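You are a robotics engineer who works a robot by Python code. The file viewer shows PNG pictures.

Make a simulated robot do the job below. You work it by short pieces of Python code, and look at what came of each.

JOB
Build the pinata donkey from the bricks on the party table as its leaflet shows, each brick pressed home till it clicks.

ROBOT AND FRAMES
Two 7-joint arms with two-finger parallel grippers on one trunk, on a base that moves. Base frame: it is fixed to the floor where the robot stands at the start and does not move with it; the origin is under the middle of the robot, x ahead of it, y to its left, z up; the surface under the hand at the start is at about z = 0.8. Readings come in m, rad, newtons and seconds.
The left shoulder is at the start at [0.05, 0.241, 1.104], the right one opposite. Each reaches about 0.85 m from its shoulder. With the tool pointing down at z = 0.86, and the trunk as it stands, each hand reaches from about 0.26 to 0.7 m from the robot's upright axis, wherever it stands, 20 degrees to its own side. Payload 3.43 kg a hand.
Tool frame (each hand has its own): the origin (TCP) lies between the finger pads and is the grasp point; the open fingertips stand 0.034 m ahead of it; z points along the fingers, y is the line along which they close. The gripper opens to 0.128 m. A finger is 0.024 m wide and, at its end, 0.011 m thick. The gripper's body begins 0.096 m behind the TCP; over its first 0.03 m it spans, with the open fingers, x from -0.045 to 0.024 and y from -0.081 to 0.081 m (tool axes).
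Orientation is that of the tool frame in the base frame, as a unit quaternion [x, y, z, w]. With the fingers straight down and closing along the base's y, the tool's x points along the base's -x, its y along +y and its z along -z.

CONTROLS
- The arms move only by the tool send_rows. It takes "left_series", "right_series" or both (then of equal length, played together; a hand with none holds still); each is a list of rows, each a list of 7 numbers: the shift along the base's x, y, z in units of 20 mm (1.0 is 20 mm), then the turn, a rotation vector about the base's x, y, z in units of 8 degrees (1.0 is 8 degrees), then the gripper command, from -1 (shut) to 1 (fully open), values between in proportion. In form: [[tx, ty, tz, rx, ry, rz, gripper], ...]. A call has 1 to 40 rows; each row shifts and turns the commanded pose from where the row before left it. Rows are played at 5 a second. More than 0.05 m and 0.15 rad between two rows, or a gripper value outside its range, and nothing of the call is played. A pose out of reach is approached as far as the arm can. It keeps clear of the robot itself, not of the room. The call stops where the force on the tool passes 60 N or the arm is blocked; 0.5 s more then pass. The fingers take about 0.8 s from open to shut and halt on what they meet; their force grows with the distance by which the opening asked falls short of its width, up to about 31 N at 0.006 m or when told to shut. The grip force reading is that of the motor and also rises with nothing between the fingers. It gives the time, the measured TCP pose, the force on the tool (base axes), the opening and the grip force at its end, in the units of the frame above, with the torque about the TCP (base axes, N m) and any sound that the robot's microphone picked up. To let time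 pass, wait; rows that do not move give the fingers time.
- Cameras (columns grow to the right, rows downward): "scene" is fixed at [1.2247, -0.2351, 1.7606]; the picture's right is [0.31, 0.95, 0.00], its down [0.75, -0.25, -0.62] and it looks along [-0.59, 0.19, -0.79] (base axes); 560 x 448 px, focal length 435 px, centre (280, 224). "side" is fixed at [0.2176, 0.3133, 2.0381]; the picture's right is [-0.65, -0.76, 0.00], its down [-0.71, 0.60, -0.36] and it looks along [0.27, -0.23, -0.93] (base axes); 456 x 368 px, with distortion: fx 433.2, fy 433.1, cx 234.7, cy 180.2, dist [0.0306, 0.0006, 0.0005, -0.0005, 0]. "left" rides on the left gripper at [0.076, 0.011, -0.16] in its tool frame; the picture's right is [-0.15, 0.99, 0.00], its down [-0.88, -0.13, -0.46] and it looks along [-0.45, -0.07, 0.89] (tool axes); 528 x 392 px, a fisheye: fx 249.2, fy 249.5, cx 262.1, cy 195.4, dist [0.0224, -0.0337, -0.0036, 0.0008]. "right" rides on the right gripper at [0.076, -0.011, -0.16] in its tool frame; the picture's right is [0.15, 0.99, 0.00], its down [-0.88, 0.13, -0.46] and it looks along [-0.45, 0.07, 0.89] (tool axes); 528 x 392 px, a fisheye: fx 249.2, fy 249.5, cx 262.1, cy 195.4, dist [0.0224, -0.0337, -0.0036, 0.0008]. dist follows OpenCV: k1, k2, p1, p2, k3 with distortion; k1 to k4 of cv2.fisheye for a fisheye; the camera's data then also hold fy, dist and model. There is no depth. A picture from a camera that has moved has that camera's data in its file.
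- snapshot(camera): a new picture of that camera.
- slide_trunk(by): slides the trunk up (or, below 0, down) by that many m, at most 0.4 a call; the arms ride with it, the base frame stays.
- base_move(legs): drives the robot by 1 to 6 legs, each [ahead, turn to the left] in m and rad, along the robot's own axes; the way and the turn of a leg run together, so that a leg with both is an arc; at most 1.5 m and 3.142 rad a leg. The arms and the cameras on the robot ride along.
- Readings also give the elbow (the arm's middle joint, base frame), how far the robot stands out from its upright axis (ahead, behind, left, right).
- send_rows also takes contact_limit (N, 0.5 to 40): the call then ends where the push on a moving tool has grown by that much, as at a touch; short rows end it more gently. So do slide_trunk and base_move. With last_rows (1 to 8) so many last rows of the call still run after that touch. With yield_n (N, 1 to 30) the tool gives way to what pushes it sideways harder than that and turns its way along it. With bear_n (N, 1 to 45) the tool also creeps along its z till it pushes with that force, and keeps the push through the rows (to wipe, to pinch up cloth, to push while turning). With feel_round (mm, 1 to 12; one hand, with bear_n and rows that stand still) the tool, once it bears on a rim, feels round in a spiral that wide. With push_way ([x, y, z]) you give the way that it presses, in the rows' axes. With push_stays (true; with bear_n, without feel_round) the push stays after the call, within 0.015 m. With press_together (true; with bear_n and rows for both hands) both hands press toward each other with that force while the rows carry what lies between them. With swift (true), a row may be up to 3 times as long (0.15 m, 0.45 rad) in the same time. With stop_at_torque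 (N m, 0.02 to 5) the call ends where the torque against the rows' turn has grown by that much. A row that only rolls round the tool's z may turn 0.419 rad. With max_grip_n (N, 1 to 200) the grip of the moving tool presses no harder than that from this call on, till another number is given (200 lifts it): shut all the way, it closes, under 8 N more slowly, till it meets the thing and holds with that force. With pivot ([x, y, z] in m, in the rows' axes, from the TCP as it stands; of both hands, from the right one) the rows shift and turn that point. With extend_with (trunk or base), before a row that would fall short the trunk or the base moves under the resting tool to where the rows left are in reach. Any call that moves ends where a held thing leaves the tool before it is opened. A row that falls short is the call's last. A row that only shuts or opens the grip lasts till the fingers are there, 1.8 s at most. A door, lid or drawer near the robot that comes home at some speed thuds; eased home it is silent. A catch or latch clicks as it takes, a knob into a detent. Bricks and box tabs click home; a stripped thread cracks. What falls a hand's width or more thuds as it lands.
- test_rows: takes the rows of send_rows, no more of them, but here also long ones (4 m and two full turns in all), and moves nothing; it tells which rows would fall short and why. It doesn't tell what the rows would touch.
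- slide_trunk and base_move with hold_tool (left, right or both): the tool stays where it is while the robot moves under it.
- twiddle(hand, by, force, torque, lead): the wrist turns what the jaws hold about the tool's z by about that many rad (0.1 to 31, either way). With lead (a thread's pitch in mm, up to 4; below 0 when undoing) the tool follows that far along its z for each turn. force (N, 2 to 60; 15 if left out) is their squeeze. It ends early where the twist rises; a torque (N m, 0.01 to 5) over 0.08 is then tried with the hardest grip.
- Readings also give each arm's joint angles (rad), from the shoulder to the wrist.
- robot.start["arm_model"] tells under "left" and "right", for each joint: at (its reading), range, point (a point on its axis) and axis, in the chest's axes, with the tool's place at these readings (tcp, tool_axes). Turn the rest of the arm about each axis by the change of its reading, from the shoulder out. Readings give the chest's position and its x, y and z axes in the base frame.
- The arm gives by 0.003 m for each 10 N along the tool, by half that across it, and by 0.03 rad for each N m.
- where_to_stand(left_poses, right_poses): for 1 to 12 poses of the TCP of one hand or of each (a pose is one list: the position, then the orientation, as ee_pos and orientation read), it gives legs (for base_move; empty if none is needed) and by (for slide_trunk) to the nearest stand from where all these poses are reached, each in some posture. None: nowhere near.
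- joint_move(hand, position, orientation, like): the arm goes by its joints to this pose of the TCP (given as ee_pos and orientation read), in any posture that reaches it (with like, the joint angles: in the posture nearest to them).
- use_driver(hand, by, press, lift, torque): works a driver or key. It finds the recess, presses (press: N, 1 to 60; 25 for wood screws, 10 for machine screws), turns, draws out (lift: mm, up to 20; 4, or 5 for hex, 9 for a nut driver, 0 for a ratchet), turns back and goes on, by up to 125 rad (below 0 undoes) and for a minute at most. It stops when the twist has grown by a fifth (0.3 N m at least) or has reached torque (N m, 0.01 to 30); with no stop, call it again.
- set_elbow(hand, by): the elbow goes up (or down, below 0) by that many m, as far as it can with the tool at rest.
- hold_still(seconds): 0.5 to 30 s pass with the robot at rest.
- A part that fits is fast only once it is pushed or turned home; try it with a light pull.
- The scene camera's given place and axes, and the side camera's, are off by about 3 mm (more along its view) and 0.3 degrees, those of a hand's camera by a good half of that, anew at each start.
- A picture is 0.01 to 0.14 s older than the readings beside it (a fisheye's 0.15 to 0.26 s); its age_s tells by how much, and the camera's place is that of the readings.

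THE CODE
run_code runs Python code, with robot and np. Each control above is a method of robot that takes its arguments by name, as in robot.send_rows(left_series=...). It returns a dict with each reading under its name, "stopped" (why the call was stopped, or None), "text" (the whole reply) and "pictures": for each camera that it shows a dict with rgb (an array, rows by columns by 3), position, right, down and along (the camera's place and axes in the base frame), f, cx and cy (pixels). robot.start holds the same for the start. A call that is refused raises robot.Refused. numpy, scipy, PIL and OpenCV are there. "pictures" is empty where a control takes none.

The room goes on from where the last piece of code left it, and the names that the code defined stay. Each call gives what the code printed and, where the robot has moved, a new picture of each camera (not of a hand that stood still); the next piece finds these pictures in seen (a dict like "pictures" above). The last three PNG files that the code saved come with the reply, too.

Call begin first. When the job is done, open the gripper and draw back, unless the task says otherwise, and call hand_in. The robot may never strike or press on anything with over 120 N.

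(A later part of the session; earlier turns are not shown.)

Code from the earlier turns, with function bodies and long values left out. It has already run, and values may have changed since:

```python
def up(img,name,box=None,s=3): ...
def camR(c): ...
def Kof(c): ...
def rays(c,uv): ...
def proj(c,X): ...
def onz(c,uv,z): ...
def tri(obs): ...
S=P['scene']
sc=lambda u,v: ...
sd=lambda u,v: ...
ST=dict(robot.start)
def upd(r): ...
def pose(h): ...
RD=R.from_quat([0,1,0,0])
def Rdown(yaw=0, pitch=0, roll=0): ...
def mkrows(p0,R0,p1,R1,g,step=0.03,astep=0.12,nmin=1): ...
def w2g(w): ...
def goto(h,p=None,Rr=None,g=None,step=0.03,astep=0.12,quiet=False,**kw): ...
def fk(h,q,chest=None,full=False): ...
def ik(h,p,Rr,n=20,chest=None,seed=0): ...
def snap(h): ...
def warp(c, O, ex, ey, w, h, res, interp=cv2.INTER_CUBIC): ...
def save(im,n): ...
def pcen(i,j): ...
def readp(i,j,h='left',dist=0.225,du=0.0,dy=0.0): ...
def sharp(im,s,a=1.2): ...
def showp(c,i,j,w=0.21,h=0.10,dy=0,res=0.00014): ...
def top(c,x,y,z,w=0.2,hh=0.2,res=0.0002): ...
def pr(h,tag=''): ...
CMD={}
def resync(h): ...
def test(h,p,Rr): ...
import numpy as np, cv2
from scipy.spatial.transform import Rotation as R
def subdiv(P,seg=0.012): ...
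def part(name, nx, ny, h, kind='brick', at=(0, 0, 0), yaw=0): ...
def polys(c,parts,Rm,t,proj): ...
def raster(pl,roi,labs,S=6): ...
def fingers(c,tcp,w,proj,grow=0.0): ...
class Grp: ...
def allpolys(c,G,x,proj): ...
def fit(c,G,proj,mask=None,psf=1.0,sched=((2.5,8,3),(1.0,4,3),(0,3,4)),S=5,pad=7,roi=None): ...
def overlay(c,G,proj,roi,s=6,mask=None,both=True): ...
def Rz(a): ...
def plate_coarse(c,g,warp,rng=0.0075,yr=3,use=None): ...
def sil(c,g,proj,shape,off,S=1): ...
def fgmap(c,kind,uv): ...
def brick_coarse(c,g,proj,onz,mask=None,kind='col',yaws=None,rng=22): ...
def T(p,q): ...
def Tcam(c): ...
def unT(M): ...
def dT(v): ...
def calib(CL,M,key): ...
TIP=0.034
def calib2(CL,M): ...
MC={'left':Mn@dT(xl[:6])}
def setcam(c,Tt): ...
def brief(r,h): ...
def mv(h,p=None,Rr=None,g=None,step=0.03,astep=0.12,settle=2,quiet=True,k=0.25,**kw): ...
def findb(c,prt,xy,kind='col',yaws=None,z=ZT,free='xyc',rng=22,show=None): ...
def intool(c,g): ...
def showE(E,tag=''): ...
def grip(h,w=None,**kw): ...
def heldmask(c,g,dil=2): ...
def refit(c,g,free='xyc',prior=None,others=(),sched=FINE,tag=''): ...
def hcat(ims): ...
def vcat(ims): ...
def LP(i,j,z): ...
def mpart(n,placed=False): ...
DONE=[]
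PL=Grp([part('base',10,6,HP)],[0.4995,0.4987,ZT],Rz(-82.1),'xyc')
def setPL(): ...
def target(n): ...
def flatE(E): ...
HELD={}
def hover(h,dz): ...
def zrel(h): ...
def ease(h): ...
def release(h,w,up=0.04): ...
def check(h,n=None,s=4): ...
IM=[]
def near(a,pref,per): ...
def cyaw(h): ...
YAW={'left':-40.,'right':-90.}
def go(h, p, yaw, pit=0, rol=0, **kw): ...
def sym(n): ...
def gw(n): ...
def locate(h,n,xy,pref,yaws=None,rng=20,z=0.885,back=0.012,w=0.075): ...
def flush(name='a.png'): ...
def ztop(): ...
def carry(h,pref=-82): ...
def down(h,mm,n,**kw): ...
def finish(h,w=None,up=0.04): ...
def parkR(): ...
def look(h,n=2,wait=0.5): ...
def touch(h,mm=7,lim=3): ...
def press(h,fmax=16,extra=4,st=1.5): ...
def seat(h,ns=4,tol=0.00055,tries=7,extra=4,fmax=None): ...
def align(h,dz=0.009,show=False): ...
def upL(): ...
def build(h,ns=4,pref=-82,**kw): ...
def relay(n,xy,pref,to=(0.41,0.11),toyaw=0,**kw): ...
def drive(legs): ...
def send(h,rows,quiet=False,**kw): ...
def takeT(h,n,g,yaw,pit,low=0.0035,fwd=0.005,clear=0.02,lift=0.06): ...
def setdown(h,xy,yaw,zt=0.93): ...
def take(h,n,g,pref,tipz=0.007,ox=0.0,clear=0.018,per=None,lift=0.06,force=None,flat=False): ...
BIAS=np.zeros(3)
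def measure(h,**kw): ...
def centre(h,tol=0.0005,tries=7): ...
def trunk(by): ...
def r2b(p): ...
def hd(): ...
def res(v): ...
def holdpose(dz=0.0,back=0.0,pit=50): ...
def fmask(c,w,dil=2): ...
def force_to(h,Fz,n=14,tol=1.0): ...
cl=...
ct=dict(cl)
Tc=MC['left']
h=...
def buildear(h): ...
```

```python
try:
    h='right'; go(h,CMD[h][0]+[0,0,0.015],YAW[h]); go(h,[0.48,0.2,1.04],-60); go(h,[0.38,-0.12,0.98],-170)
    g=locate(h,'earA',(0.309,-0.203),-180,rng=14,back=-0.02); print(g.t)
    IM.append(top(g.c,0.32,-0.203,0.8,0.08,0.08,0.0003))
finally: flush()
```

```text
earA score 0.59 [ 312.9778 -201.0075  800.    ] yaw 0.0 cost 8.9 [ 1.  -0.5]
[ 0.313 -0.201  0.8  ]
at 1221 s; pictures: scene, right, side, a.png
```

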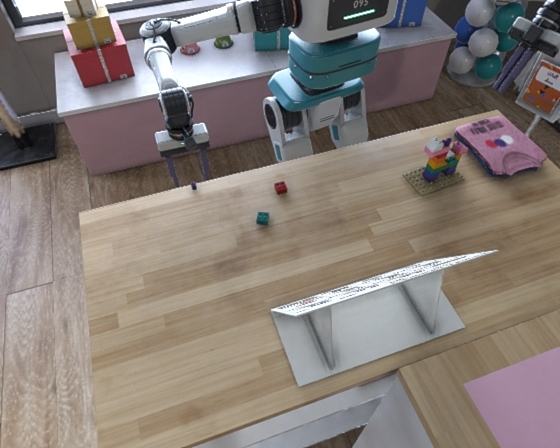

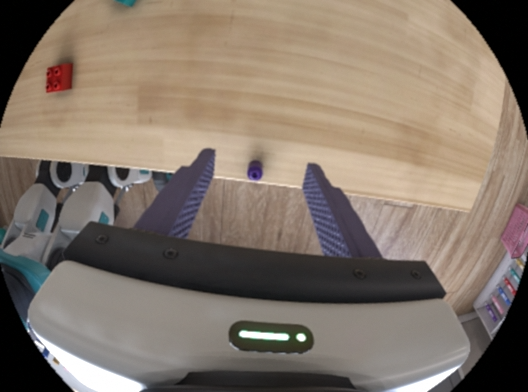

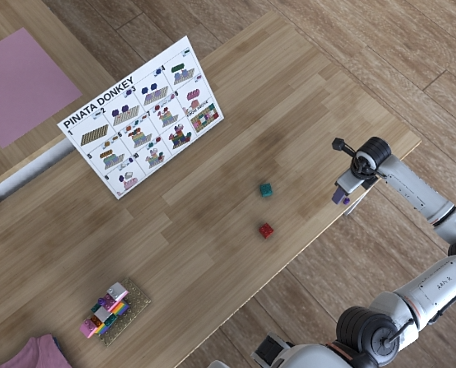

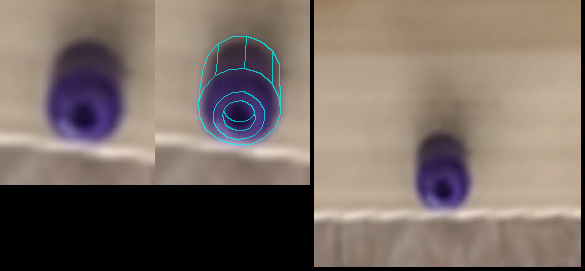

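```python
try:
    take(h,'earA',g,-180,tipz=0.007,ox=-0.003,clear=0.016)
    go(h,[0.40,-0.1,0.98],-160); go(h,[0.5,0.1,1.04],-80)
    carry(h,7.2); print('E',HELD[h]['E'][:3,3],'tool in plate',PL.R.inv().apply(CMD[h][0]-target('earA')[:3,3]))
    BIAS[:]=[0,-1.6,0]; align(h,show=True)
    BIAS[:]=[0,-0.15,0]; M=measure(h,heldfit=False); mv(h,CMD[h][0]+0.8*np.r_[M['d'][:2],0],k=0)
    ok=seat(h,1,fmax=8,extra=2); print('CLICKED' if ok else 'NOT SEATED',zrel(h),ST[h+'_force'])
    if ok: finish(h,w=0.0205,up=0.05)
finally: flush(); BIAS[:]=0
```

```text
over cost 8.6 in tool mm [-3.53 -0.08 60.48] rot [ 0.18 -0.3   0.04]
low cost 8.3 in tool mm [-3.71  0.63 41.09] rot [0.23 0.2  0.12]
gripped w 0.0142 f 31 cost 6.8 in tool mm [-2.83  0.08 40.77] rot [0.16 0.23 0.07]
lifted w 0.0142 cost 7.8 in tool mm [-3.08  0.06 40.77] rot [-0.  0. -0.]
E [-0.0031  0.      0.0408] tool in plate [ 0.0001 -0.0024  0.0943]
plate [496.6 498.8 800.1] yaw -82.76 cost 6.4 | to go mm [ -1.4   -0.   -29.14] yaw 0.00 
plate [497.3 498.2 800.3] yaw -82.81 cost 6.6 | to go mm [ 1.25 -0.94 -8.86] yaw 0.00 held shift [0.2  0.25]
plate [497.1 497.7 800.4] yaw -82.83 cost 6.8 | to go mm [ 1.24 -0.98 -8.72] yaw 0.00 
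plate [496.9 498.9 800. ] yaw -82.89 cost 6.3 | to go mm [ 0.19  1.07 -3.28] yaw 0.00 
plate [497.  498.2 800.1] yaw -82.94 cost 6.6 | to go mm [-0.19  0.05 -1.7 ] yaw 0.00 
   >> heard: click
   press z/F 1.2/4 -0.4/4 -0.4/4 | F [0.6, -0.5, 4.5] T [0.01, -0.04, 0.0]
CLICKED -0.3621693636320922 [0.6, -0.5, 4.5]
plate [496.2 498.9 800.4] yaw -82.92 cost 6.2
earA off [ 0.18 -0.05  1.46]
at 1260 s; pictures: scene, right, side, a.png
```

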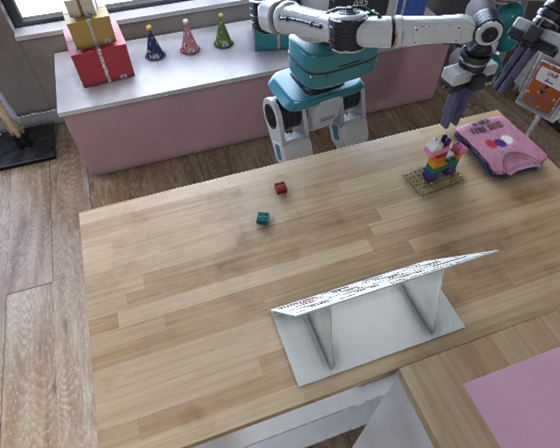

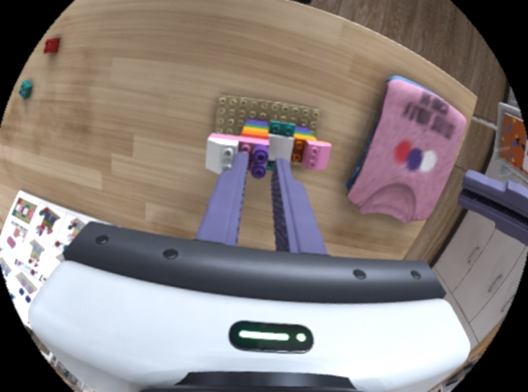

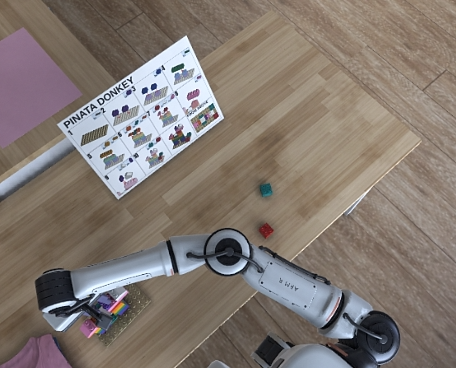

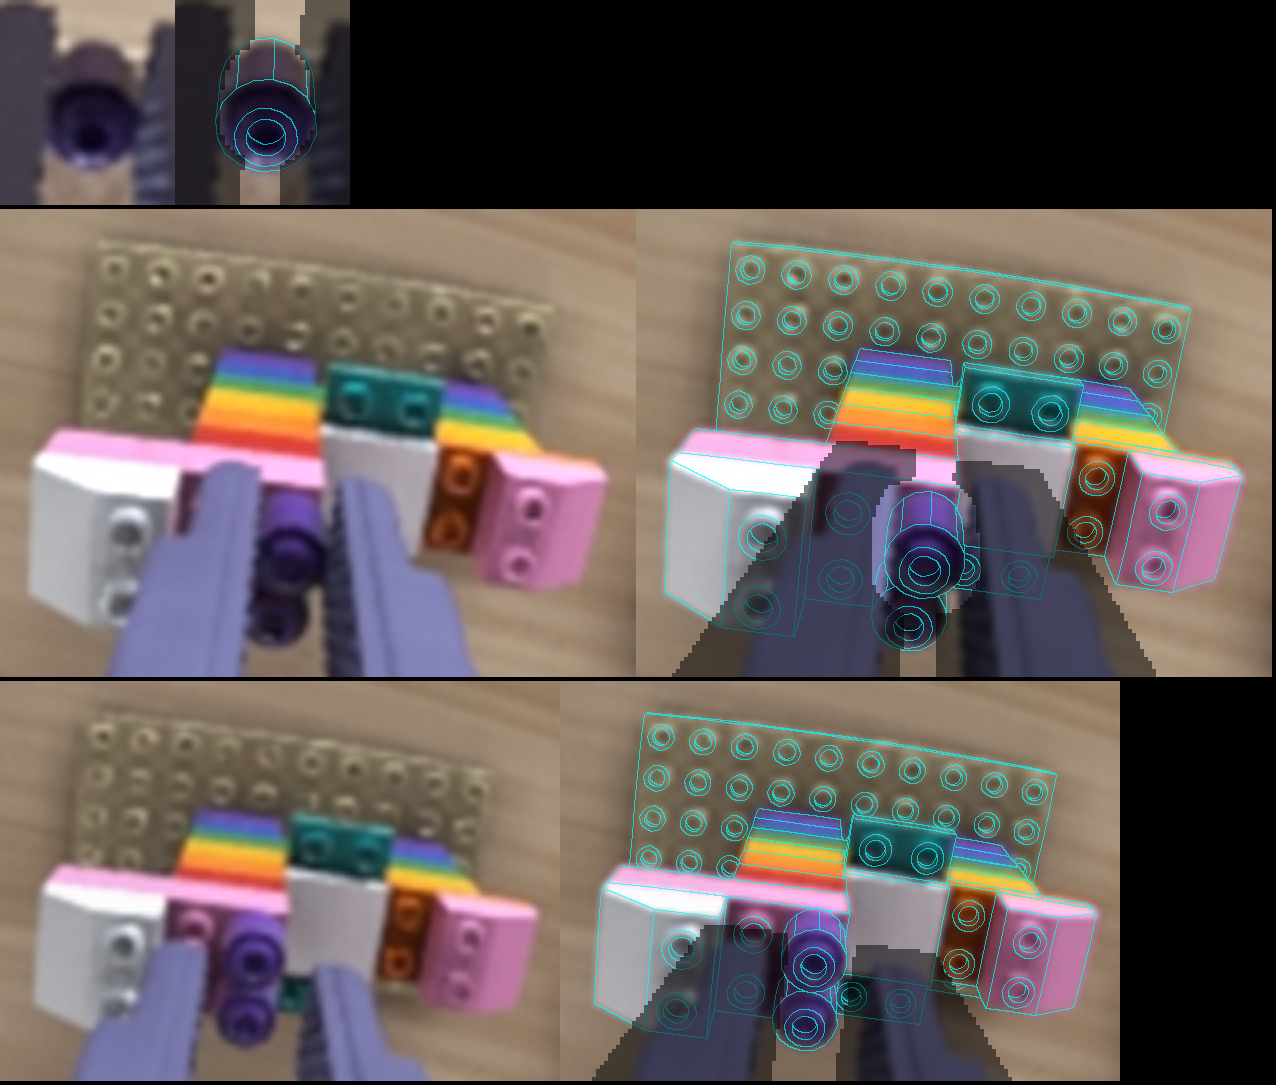

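```python
def prepose(h,out,dz):
    p,q=hover(h,dz); return p+PL.R.apply([out,0,0]),q
try:
    h='right'; go(h,CMD[h][0]+[0,0,0.015],YAW[h]); go(h,[0.46,0.25,1.04],-60); go(h,[0.42,0.08,0.98],-90)
    g=locate(h,'redB',(0.40,0.04),-90)
    takeT(h,'redB',g,-90,-25,low=0.0065,fwd=0.004)
    print(HELD[h]['E'])
    for o,dz in [(0.09,0.06),(0.04,0.014),(0,0)]:
        p,q=prepose(h,o,dz); print(p,(q*RD.inv()).as_euler('xyz',degrees=True)); test(h,p,q)
finally: flush()
```

```text
redB score 0.93 [400.0633  41.6081 800.    ] yaw -0.0 cost 5.4 [ 0.2  0.6 -0. ]
over cost 5.1 in tool mm [-20.33   0.39  68.25] rot [  0.04 -25.08  -0.35]
low cost 4.7 in tool mm [-7.71 -1.32 42.45] rot [  0.09 -25.08  -0.49]
gripped w 0.0305 cost 4.9 in tool mm [-8.46  0.35 42.59] rot [ -0.29 -24.7    0.68]
lifted w 0.0305 cost 5.2 in tool mm [-8.43  0.   42.61] rot [  0.18 -25.    -0.43]
[[-0.9063  0.      0.4226 -0.0085]
 [-0.      1.     -0.      0.    ]
 [-0.4226 -0.     -0.9063  0.0426]
 [ 0.      0.      0.      1.    ]]
[0.4847 0.3318 0.9086] [  0.      25.     -82.9194]
every row is in reach
[0.4785 0.3815 0.8626] [  0.      25.     -82.9194]
every row is in reach
[0.4736 0.4212 0.8486] [  0.      25.     -82.9194]
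every row is in reach
at 1278 s; pictures: scene, right, side, a.png
```

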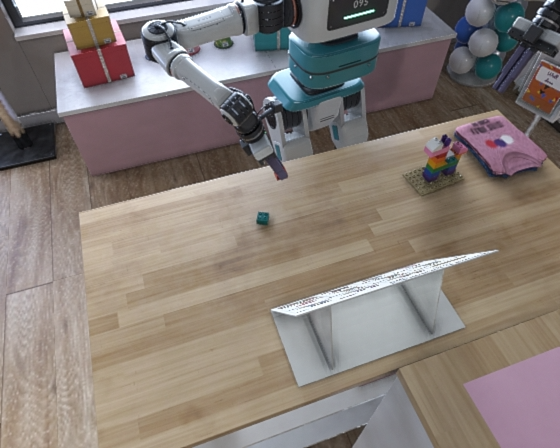

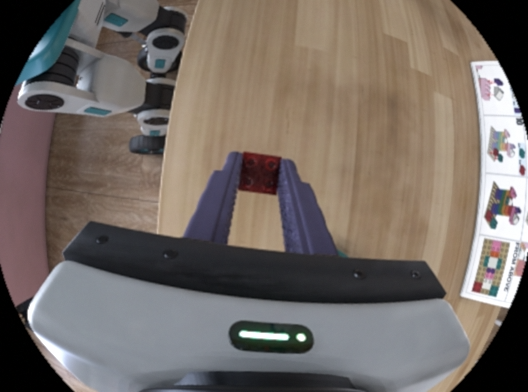

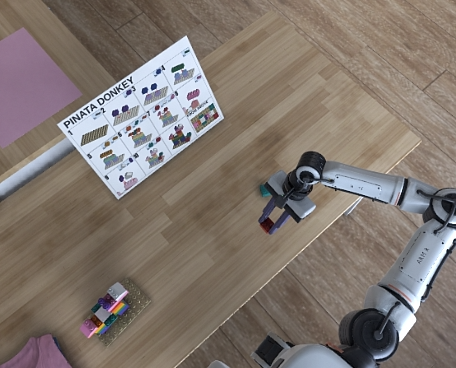

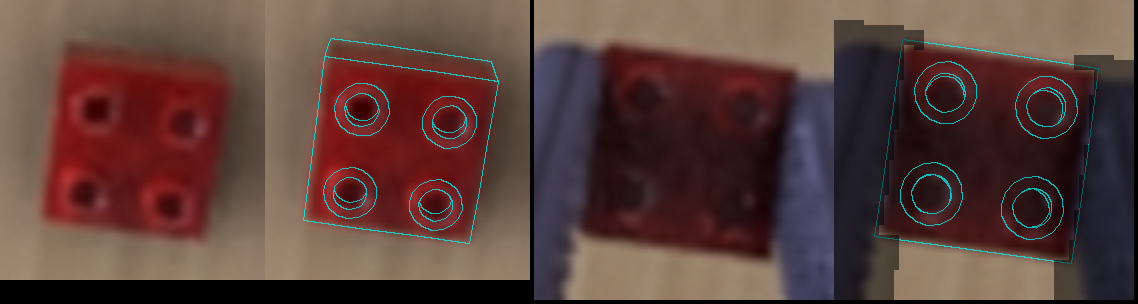

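```python
LOW=[True]
_fmask2=fmask
def fmask(c,w,dil=2):
    m=_fmask2(c,w,dil)
    if LOW[0] and np.linalg.norm(c['position'][:2]-PL.t[:2])<0.25:
        hi=Grp([p for p in PL.parts if p['c'][2]>0.06],PL.t,PL.R)
        s=cv2.dilate(sil(c,hi,proj,m.shape,np.array([0,0])),np.ones((11,11),np.uint8)); m=m*(1-s)
    return m
try:
    p,q=prepose(h,0.11,0.06); mv(h,p,q); YAW[h]=PL.yaw()
    p,q=prepose(h,0.04,0.014); r=mv(h,p,q,step=0.012,contact_limit=3); print(r['stopped'])
    M=measure(h); IM.append(M['img'])
finally: flush()
```

```text
None
plate [497.1 498.8 800.1] yaw -82.92 cost 5.5 | to go mm [ -3.59  39.89 -13.84] yaw -0.20 held shift [-0.2   0.33 -0.04]
at 1285 s; pictures: scene, right, side, a.png
```

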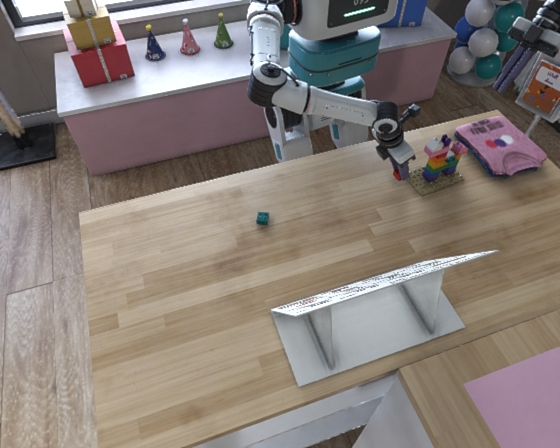

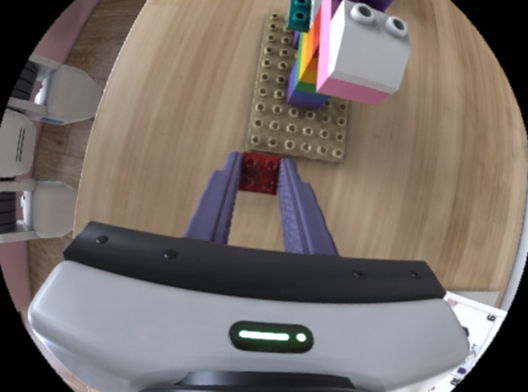

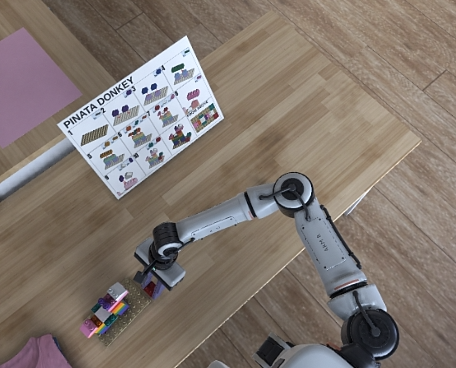

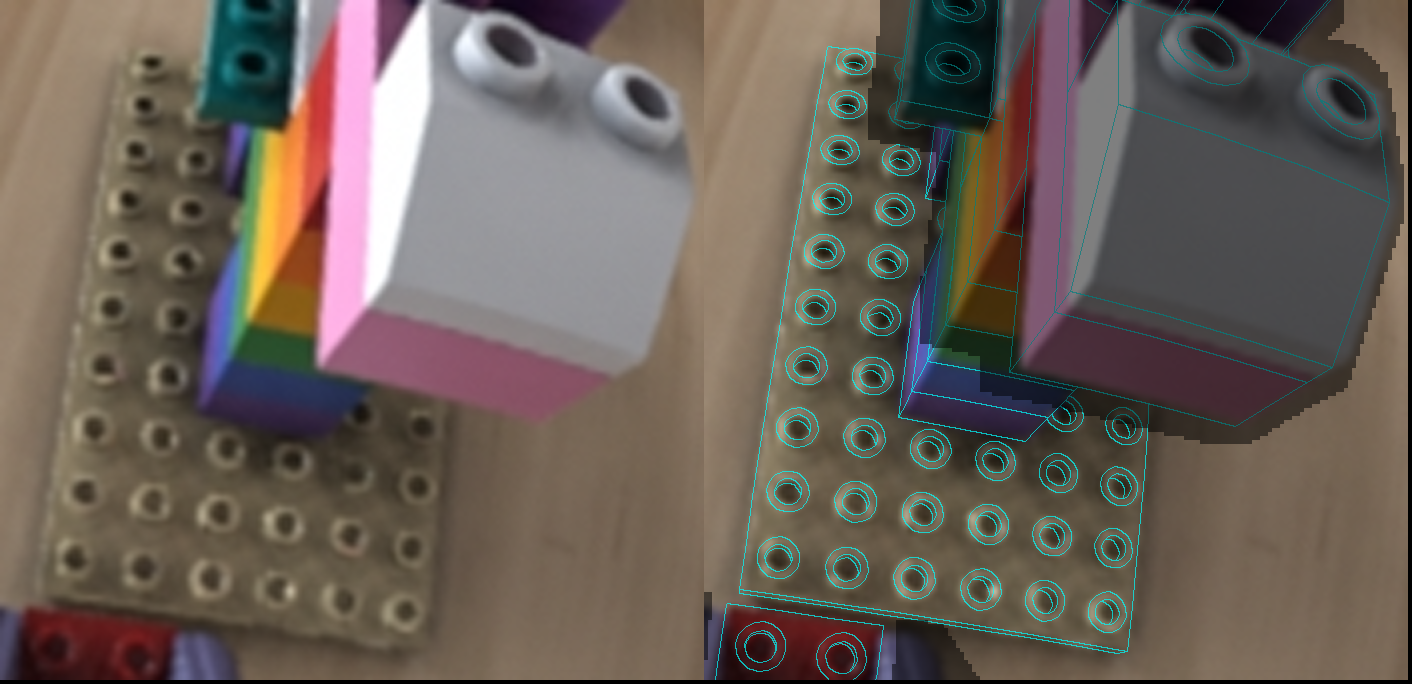

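```python
def corner(h):
    p,q=prepose(h,0.0,0.0095); r=mv(h,p,q,step=0.005,contact_limit=2.5)
    if r['stopped']: raise RuntimeError('touch on the way in')
    M=measure(h); IM.append(cv2.resize(M['img'],None,fx=.6,fy=.6,interpolation=cv2.INTER_AREA))
    if np.linalg.norm(M['d'][:2])>0.003: raise RuntimeError('far off')
    p,q=CMD[h]; mv(h,p+0.7*np.r_[M['d'][:2],0],R.from_rotvec([0,0,0.7*M['dy']])*q,k=0)
    ok=seat(h,4,extra=3); print('CLICKED' if ok else 'NOT SEATED',zrel(h),ST[h+'_force']); return ok
def leave(h):
    n=HELD[h]['n']; force_to(h,0.5,tol=1.5); send(h,[[0]*6+[w2g(0.046)]]*3,quiet=True); resync(h)
    p,q=CMD[h]; mv(h,p-q.apply([0,0,0.028]),step=0.006); mv(h,CMD[h][0]+PL.R.apply([0.03,0,0.01]),step=0.012)
    DONE.append(n); HELD.pop(h); IM.append(check(h,n,3))
try:
    if corner(h): leave(h)
finally: flush()
```

```text
plate [496.4 498.6 800.1] yaw -82.95 cost 5.0 | to go mm [-1.24  0.86 -9.52] yaw -0.27 held shift [-0.19  0.11  0.26]
plate [496.4 498.9 800.1] yaw -82.91 cost 4.9 | to go mm [-0.28 -0.15 -3.58] yaw 0.24 
   >> heard: click
   press z/F 3.8/2 3.5/4 3.6/7 2.1/8 -1.1/10 -1.1/11 | F [-0.5, -2.3, 10.6] T [-0.05, 0.1, 0.06]
CLICKED -1.0579100838599143 [-0.5, -2.3, 10.6]
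   right [-1.9, -1.5, 9.4] other [0.3, -0.7, -0.3]
   right [0.3, -1.2, 7.6] other [-0.5, -0.8, 0.2]
   right [0.9, -0.8, 5.5] other [0.9, 0.3, 0.0]
   right [1.5, 0.4, 3.9] other [-0.1, 0.5, 0.2]
   right [-0.5, 0.8, 2.8] other [-0.1, 0.3, 0.2]
   right [0.6, -0.7, 0.1] other [0.6, 0.4, -0.2]
plate [495.2 498.4 800.3] yaw -83.43 cost 5.8
redB off [ 0.18  0.15 -0.14]
at 1309 s; pictures: scene, right, side, a.png
```

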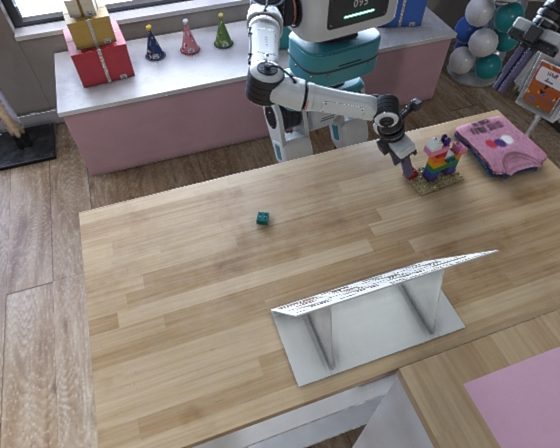

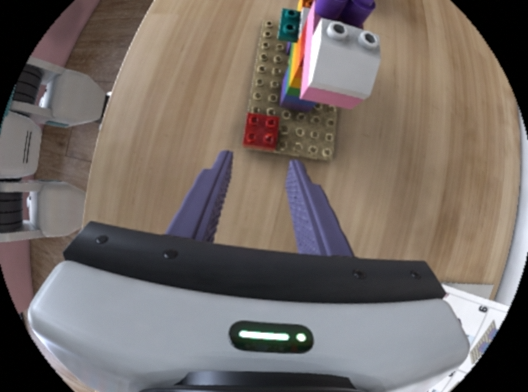

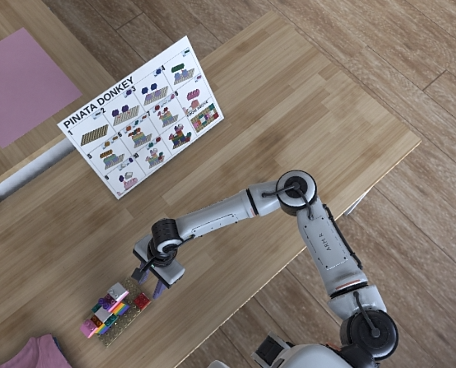

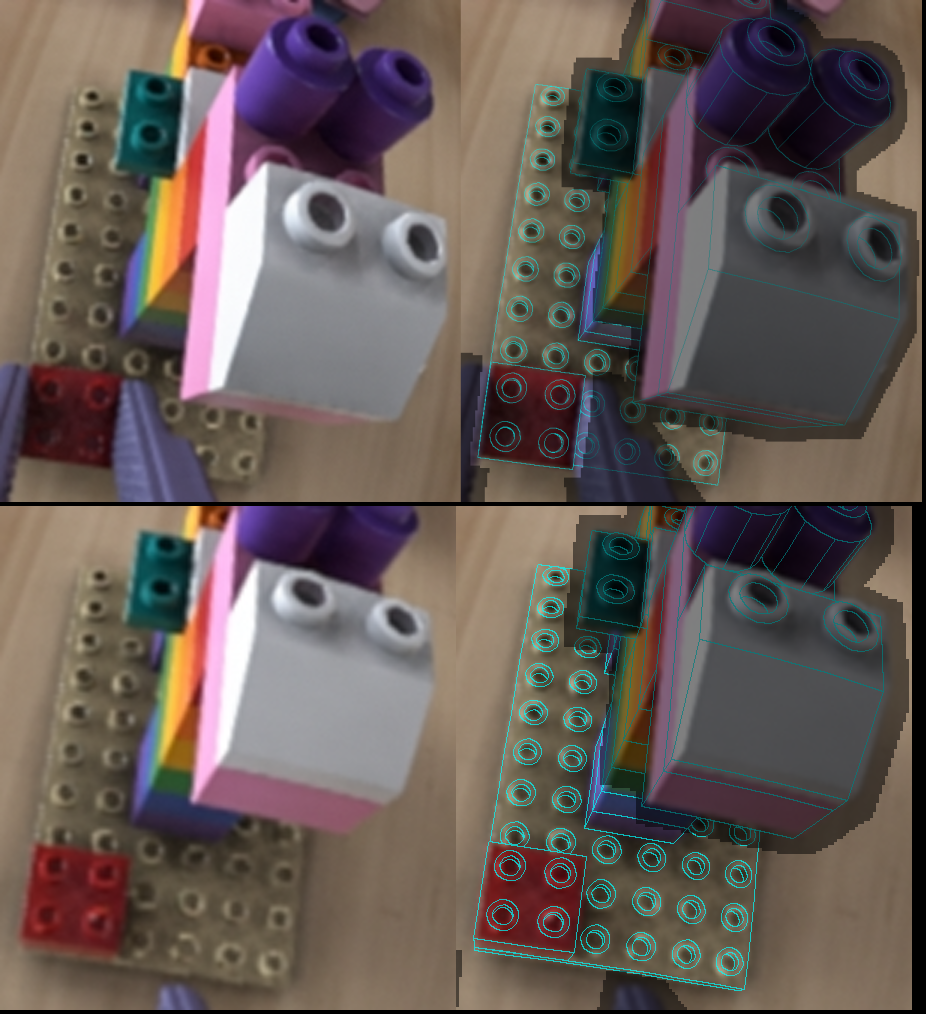

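```python
try:
    mv(h,CMD[h][0]+PL.R.apply([0.12,0,0.06]),step=0.015); go(h,[0.49,0.05,0.96],-90)
    g=locate(h,'teal',(0.495,-0.043),-100)
    takeT(h,'teal',g,-100,-25,low=0.0065,fwd=0.004); IM[:]=IM[-1:]
    p,q=prepose(h,0.11,0.06); mv(h,p,q); YAW[h]=PL.yaw()
    p,q=prepose(h,0.04,0.014); r=mv(h,p,q,step=0.012,contact_limit=3); print(r['stopped'])
    M=measure(h); IM.append(cv2.resize(M['img'],None,fx=.6,fy=.6,interpolation=cv2.INTER_AREA))
finally: flush()
```

```text
teal score 0.92 [494.1651 -43.0313 800.    ] yaw 63.0 cost 5.6 [ 0.2  0.9 -0. ]
over cost 4.8 in tool mm [-18.85  -0.05  67.93] rot [  0.11 -24.78   0.28]
low cost 5.3 in tool mm [-9.01  0.06 42.11] rot [  0.21 -24.89  -0.04]
gripped w 0.0305 cost 4.8 in tool mm [-8.16  0.07 42.7 ] rot [  0.13 -24.91   0.12]
lifted w 0.0305 cost 5.3 in tool mm [-8.15  0.16 42.7 ] rot [ -0.14 -25.     0.33]
None
plate [496.5 498.3 800. ] yaw -83.51 cost 5.6 | to go mm [ -3.04  39.47 -14.22] yaw -0.00 held shift [-0.01  0.33 -0.05]
at 1334 s; pictures: scene, right, side, a.png
```

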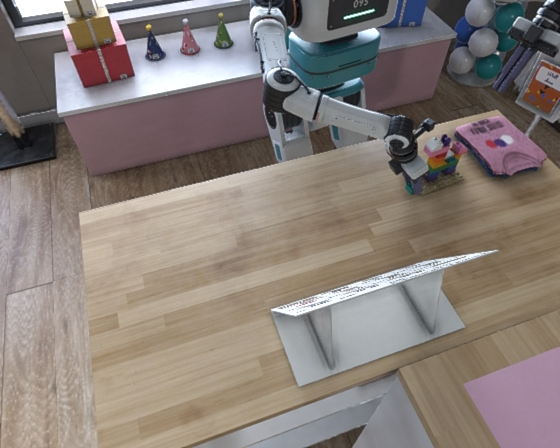

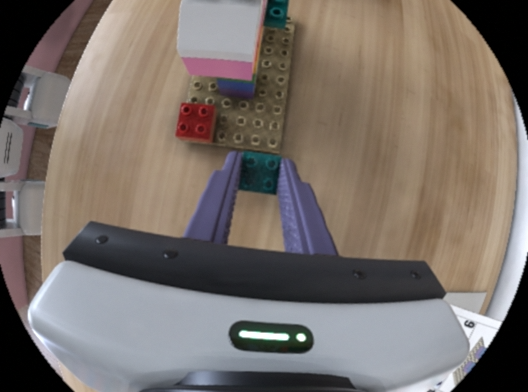

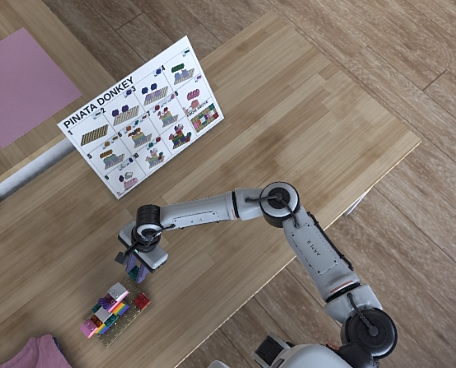

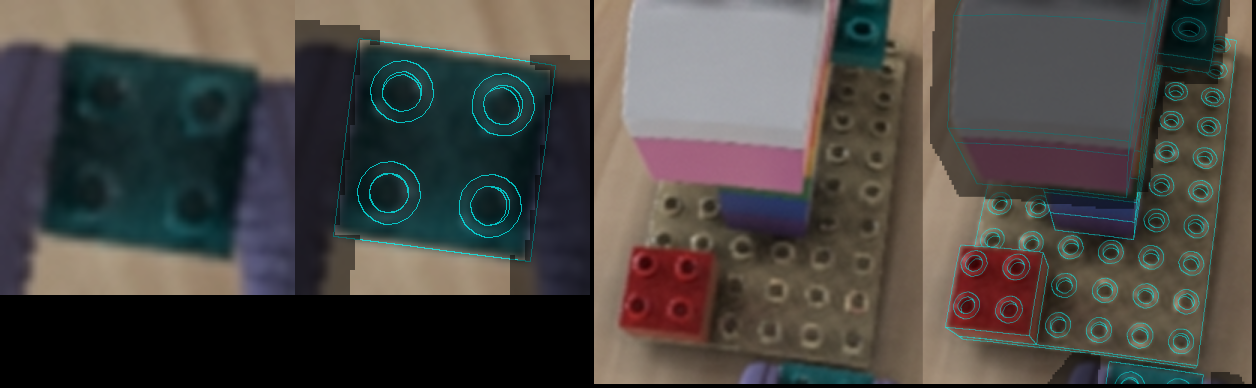

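```python
try:
    if corner(h): leave(h)
finally: flush()
```

```text
plate [496.8 499.1 800. ] yaw -83.55 cost 4.2 | to go mm [-0.16  0.47 -9.07] yaw -0.03 held shift [-0.01  0.14 -0.26]
plate [496.1 499.4 799.9] yaw -83.44 cost 4.7 | to go mm [-0.64  0.81 -2.9 ] yaw 0.04 
plate [496.  498.9 799.8] yaw -83.52 cost 4.6 | to go mm [-0.11 -0.22 -2.21] yaw -0.15 
   >> heard: click
   press z/F 2.2/3 2.1/5 1.9/7 2.3/11 -1.0/9 -1.2/10 0.1/12 0.1/15 | F [-0.7, -0.7, 15.3] T [-0.09, 0.12, 0.06]
CLICKED 0.07428224065808564 [-0.7, -0.7, 15.3]
   right [-0.8, -2.4, 13.7] other [0.9, 0.2, -0.9]
   right [0.0, -0.6, 11.9] other [-0.9, -0.1, -0.1]
   right [1.2, 2.5, 9.7] other [0.0, -0.4, -0.2]
   right [-0.6, 0.0, 8.1] other [0.9, 0.0, -0.3]
   right [-0.2, 0.3, 7.0] other [0.3, -0.9, 0.1]
   right [0.7, 2.2, 4.2] other [-1.1, -0.3, -0.4]
   right [0.4, 0.0, 3.9] other [-0.3, 0.1, -0.2]
   right [-0.6, 0.6, 2.6] other [0.1, 0.1, -0.5]
   right [-0.1, 0.2, 1.7] other [-0.1, 0.5, 0.1]
plate [496.2 498.5 799.6] yaw -83.69 cost 5.2
teal off [-0.03  0.05 -0.11]
at 1366 s; pictures: scene, right, side, a.png
```

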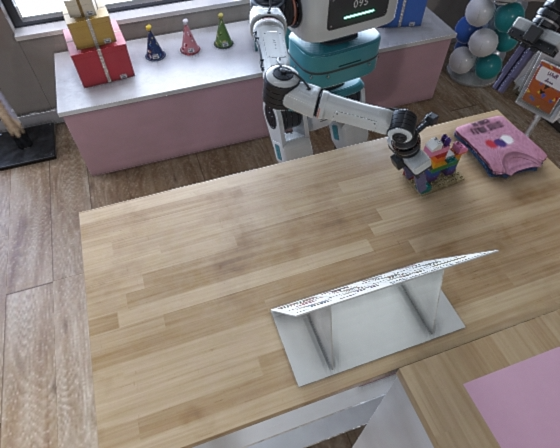

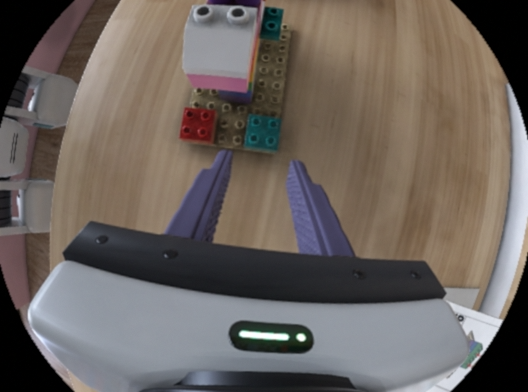

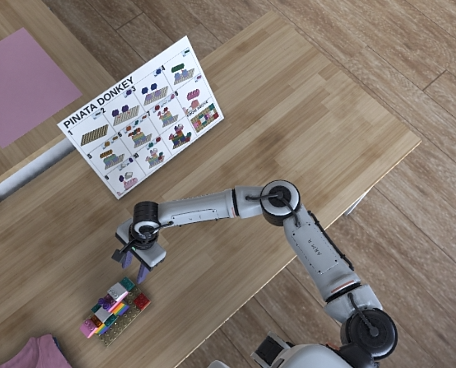

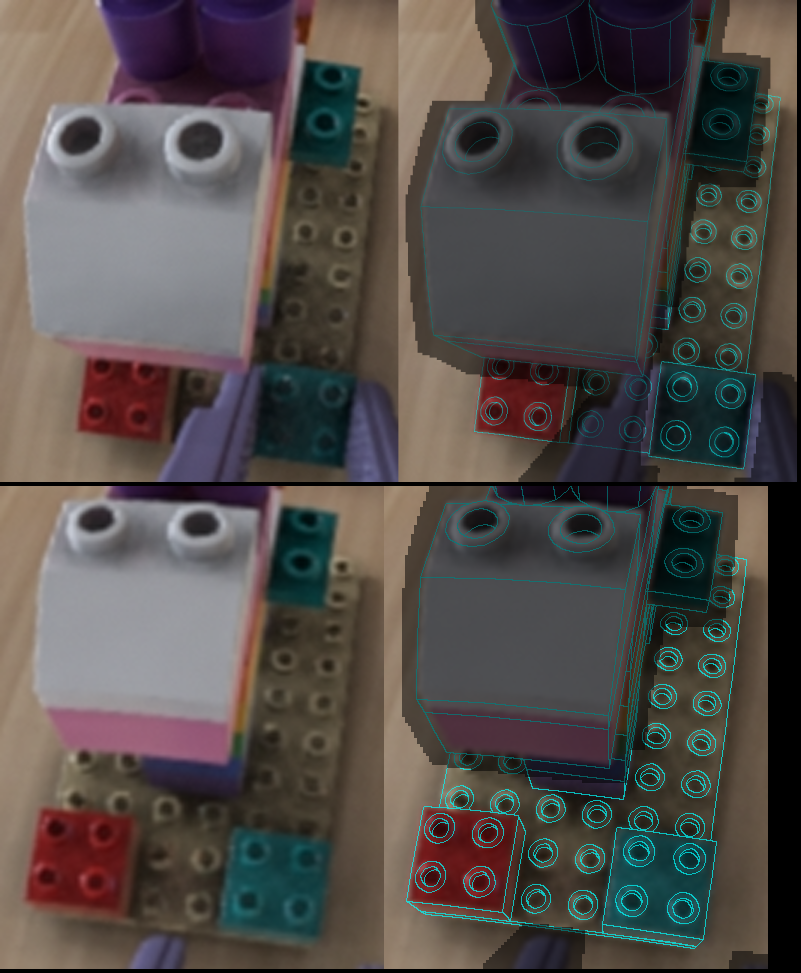

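```python
LOW[0]=False; h='right'
mv(h,CMD[h][0]+PL.R.apply([0.12,0,0.08]),step=0.015)
go(h,[0.46,0.28,1.0],-30,10,g=1)
views=[]
for p,yw,pit in [([0.425,0.375,0.96],42,48)]:
    if test(h,p,Rdown(yw,pit)): go(h,p,yw,pit); views.append(look(h,4))
go('left',[0.43,0.66,1.05],-60,40,g=1)
for p,yw,pit in [([0.405,0.585,0.97],-42,52)]:
    if test('left',p,Rdown(yw,pit)): go('left',p,yw,pit); views.append(look('left',4))
print(ST['left_elbow'],ST['right_elbow'])
def upright(c,w=0.22,hh=0.22,res=0.0003):
    O=PL.t+[0,0,0.08]; d=O-c['position']; d/=np.linalg.norm(d); ex=np.cross(d,[0,0,1]); ex/=np.linalg.norm(ex); ey=np.cross(d,ex)
    return sharp(warp(c,O,ex,ey,w,hh,res),4,0.7)
save(hcat([upright(c) for c in views]),'a.png')
```

```text
every row is in reach
every row is in reach
[0.0279, 0.892, 1.1302] [0.3514, -0.0287, 1.1968]
at 1378 s; pictures: scene, right, left, side, a.png
```

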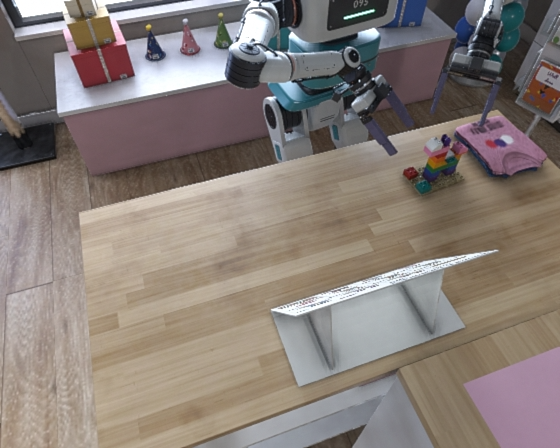

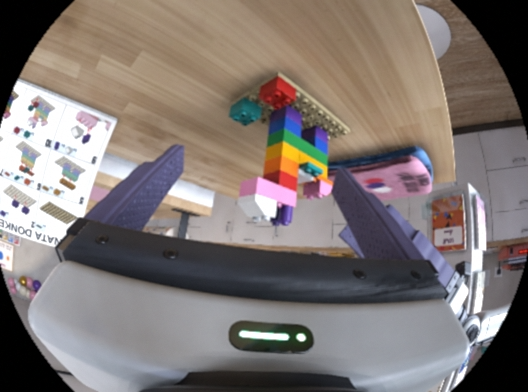

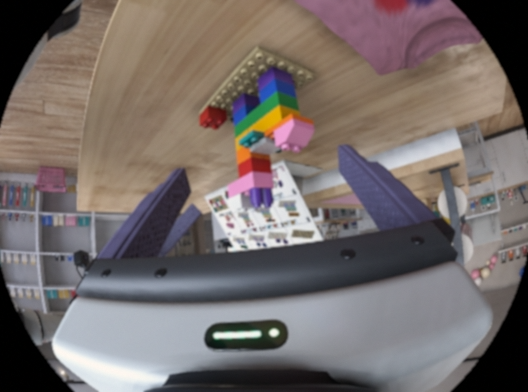

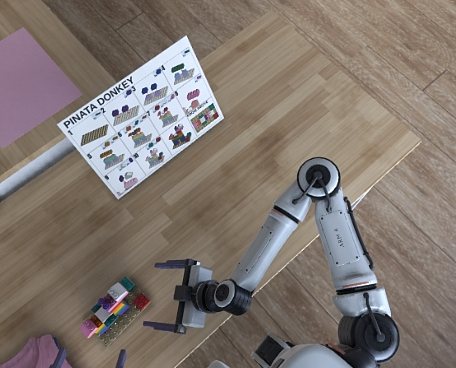

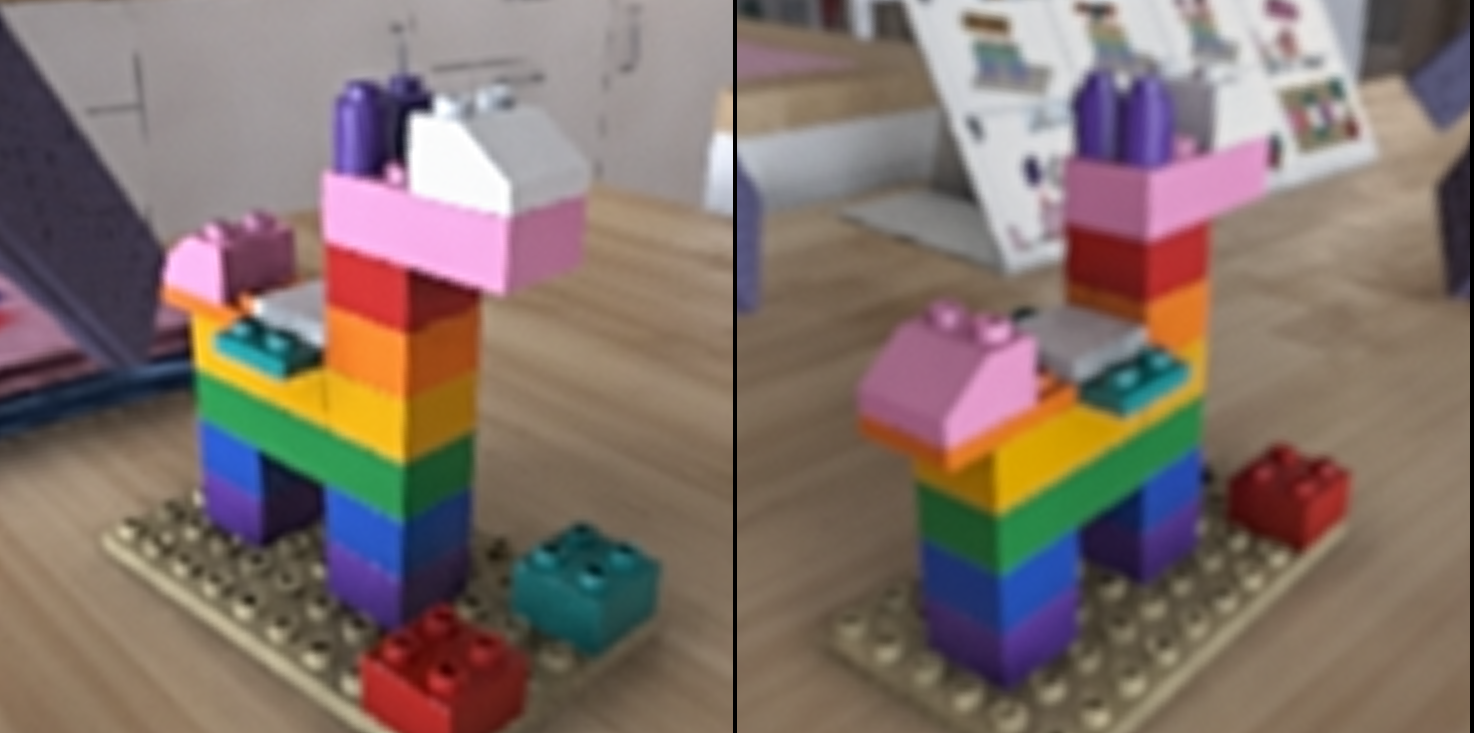

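```python
go('right',[0.40,0.30,1.06],20,30,g=1); go('right',[0.42,0.08,1.10],-20,0,g=1)
go('left',[0.41,0.60,1.08],-42,35,g=1); go('left',[0.40,0.62,1.13],-20,15,g=1)
r=upd(robot.hold_still(seconds=2)); brief(r,'left'); brief(r,'right'); print(r['text'][-80:])
s1=robot.snapshot(camera='scene')['pictures']['scene']
save(hcat([cv2.resize(x['rgb'][40:260,370:560],None,fx=3.5,fy=3.5,interpolation=cv2.INTER_CUBIC) for x in (S,s1)]),'a.png')
```

```text
left t 1386.9 p [0.4001 0.6187 1.1304] rpy [ -0.3 -15.1 -20. ] F [0.1, -0.1, -0.5] T [0.01, 0.0, -0.01] w 0.128 gf 0.0 
right t 1386.9 p [0.4196 0.08   1.1023] rpy [ -0.2   0.3 -20. ] F [-0.4, -0.1, 0.3] T [0.02, 0.03, -0.02] w 0.1276 gf 0.0 
[[0.9888, 0.1495, 0.0], [-0.1495, 0.9888, 0.0], [0.0, 0.0, 1.0]]
stops so far: 1
at 1387 s; pictures: scene, right, left, side, a.png
```

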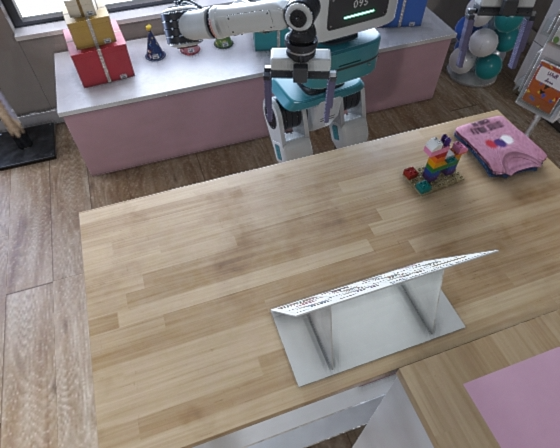

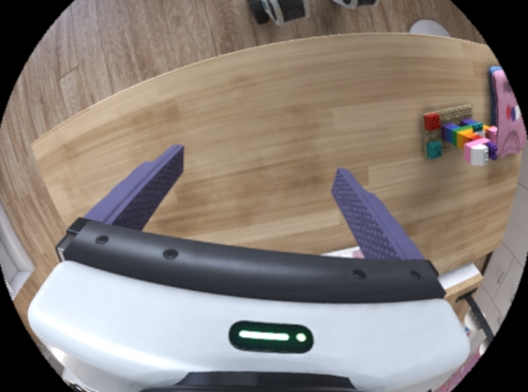

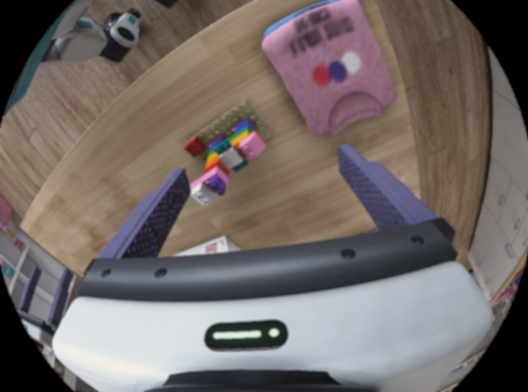

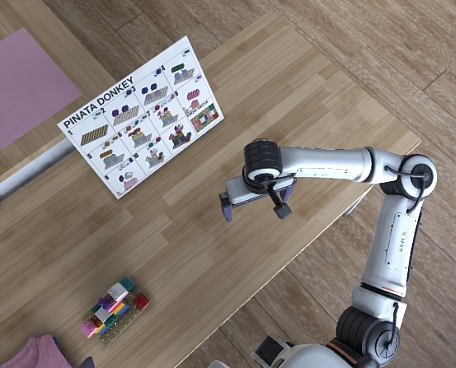

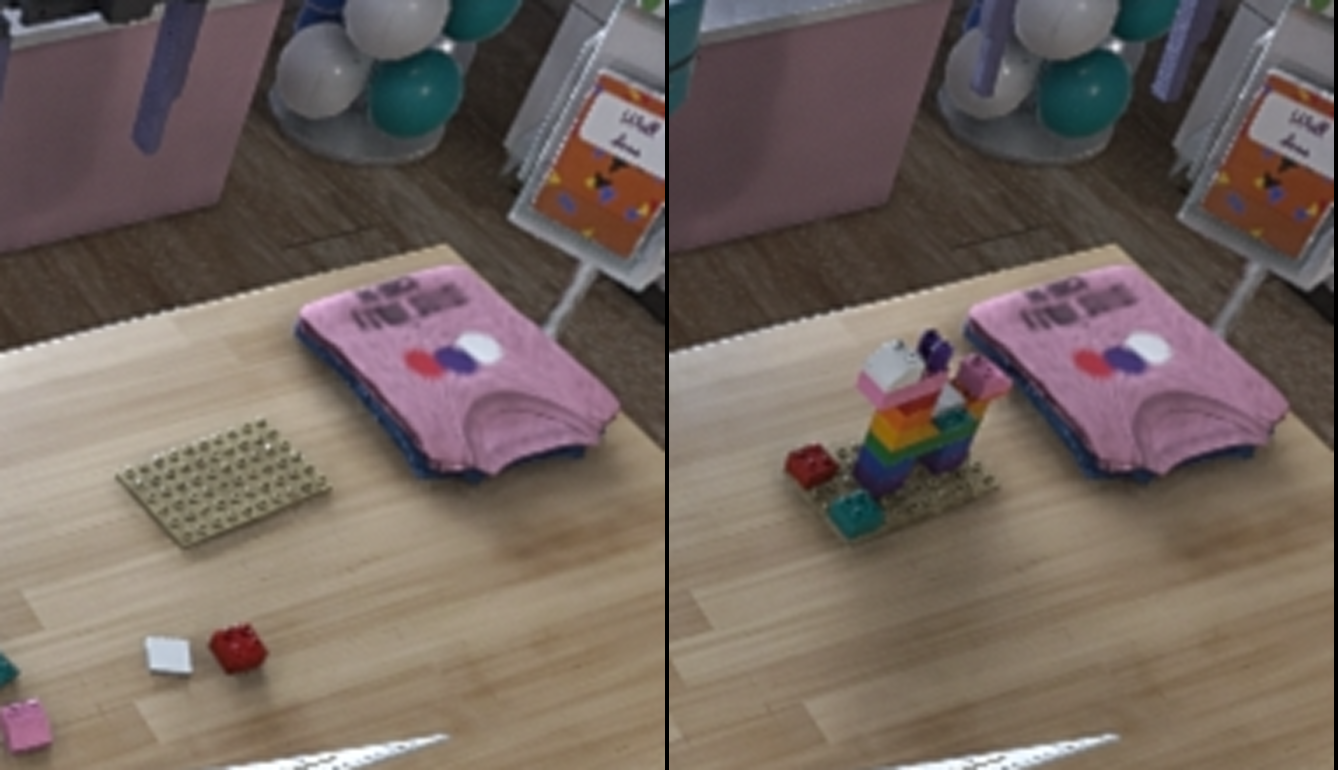

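Request:
hand_in()

```text
Handed in.
```

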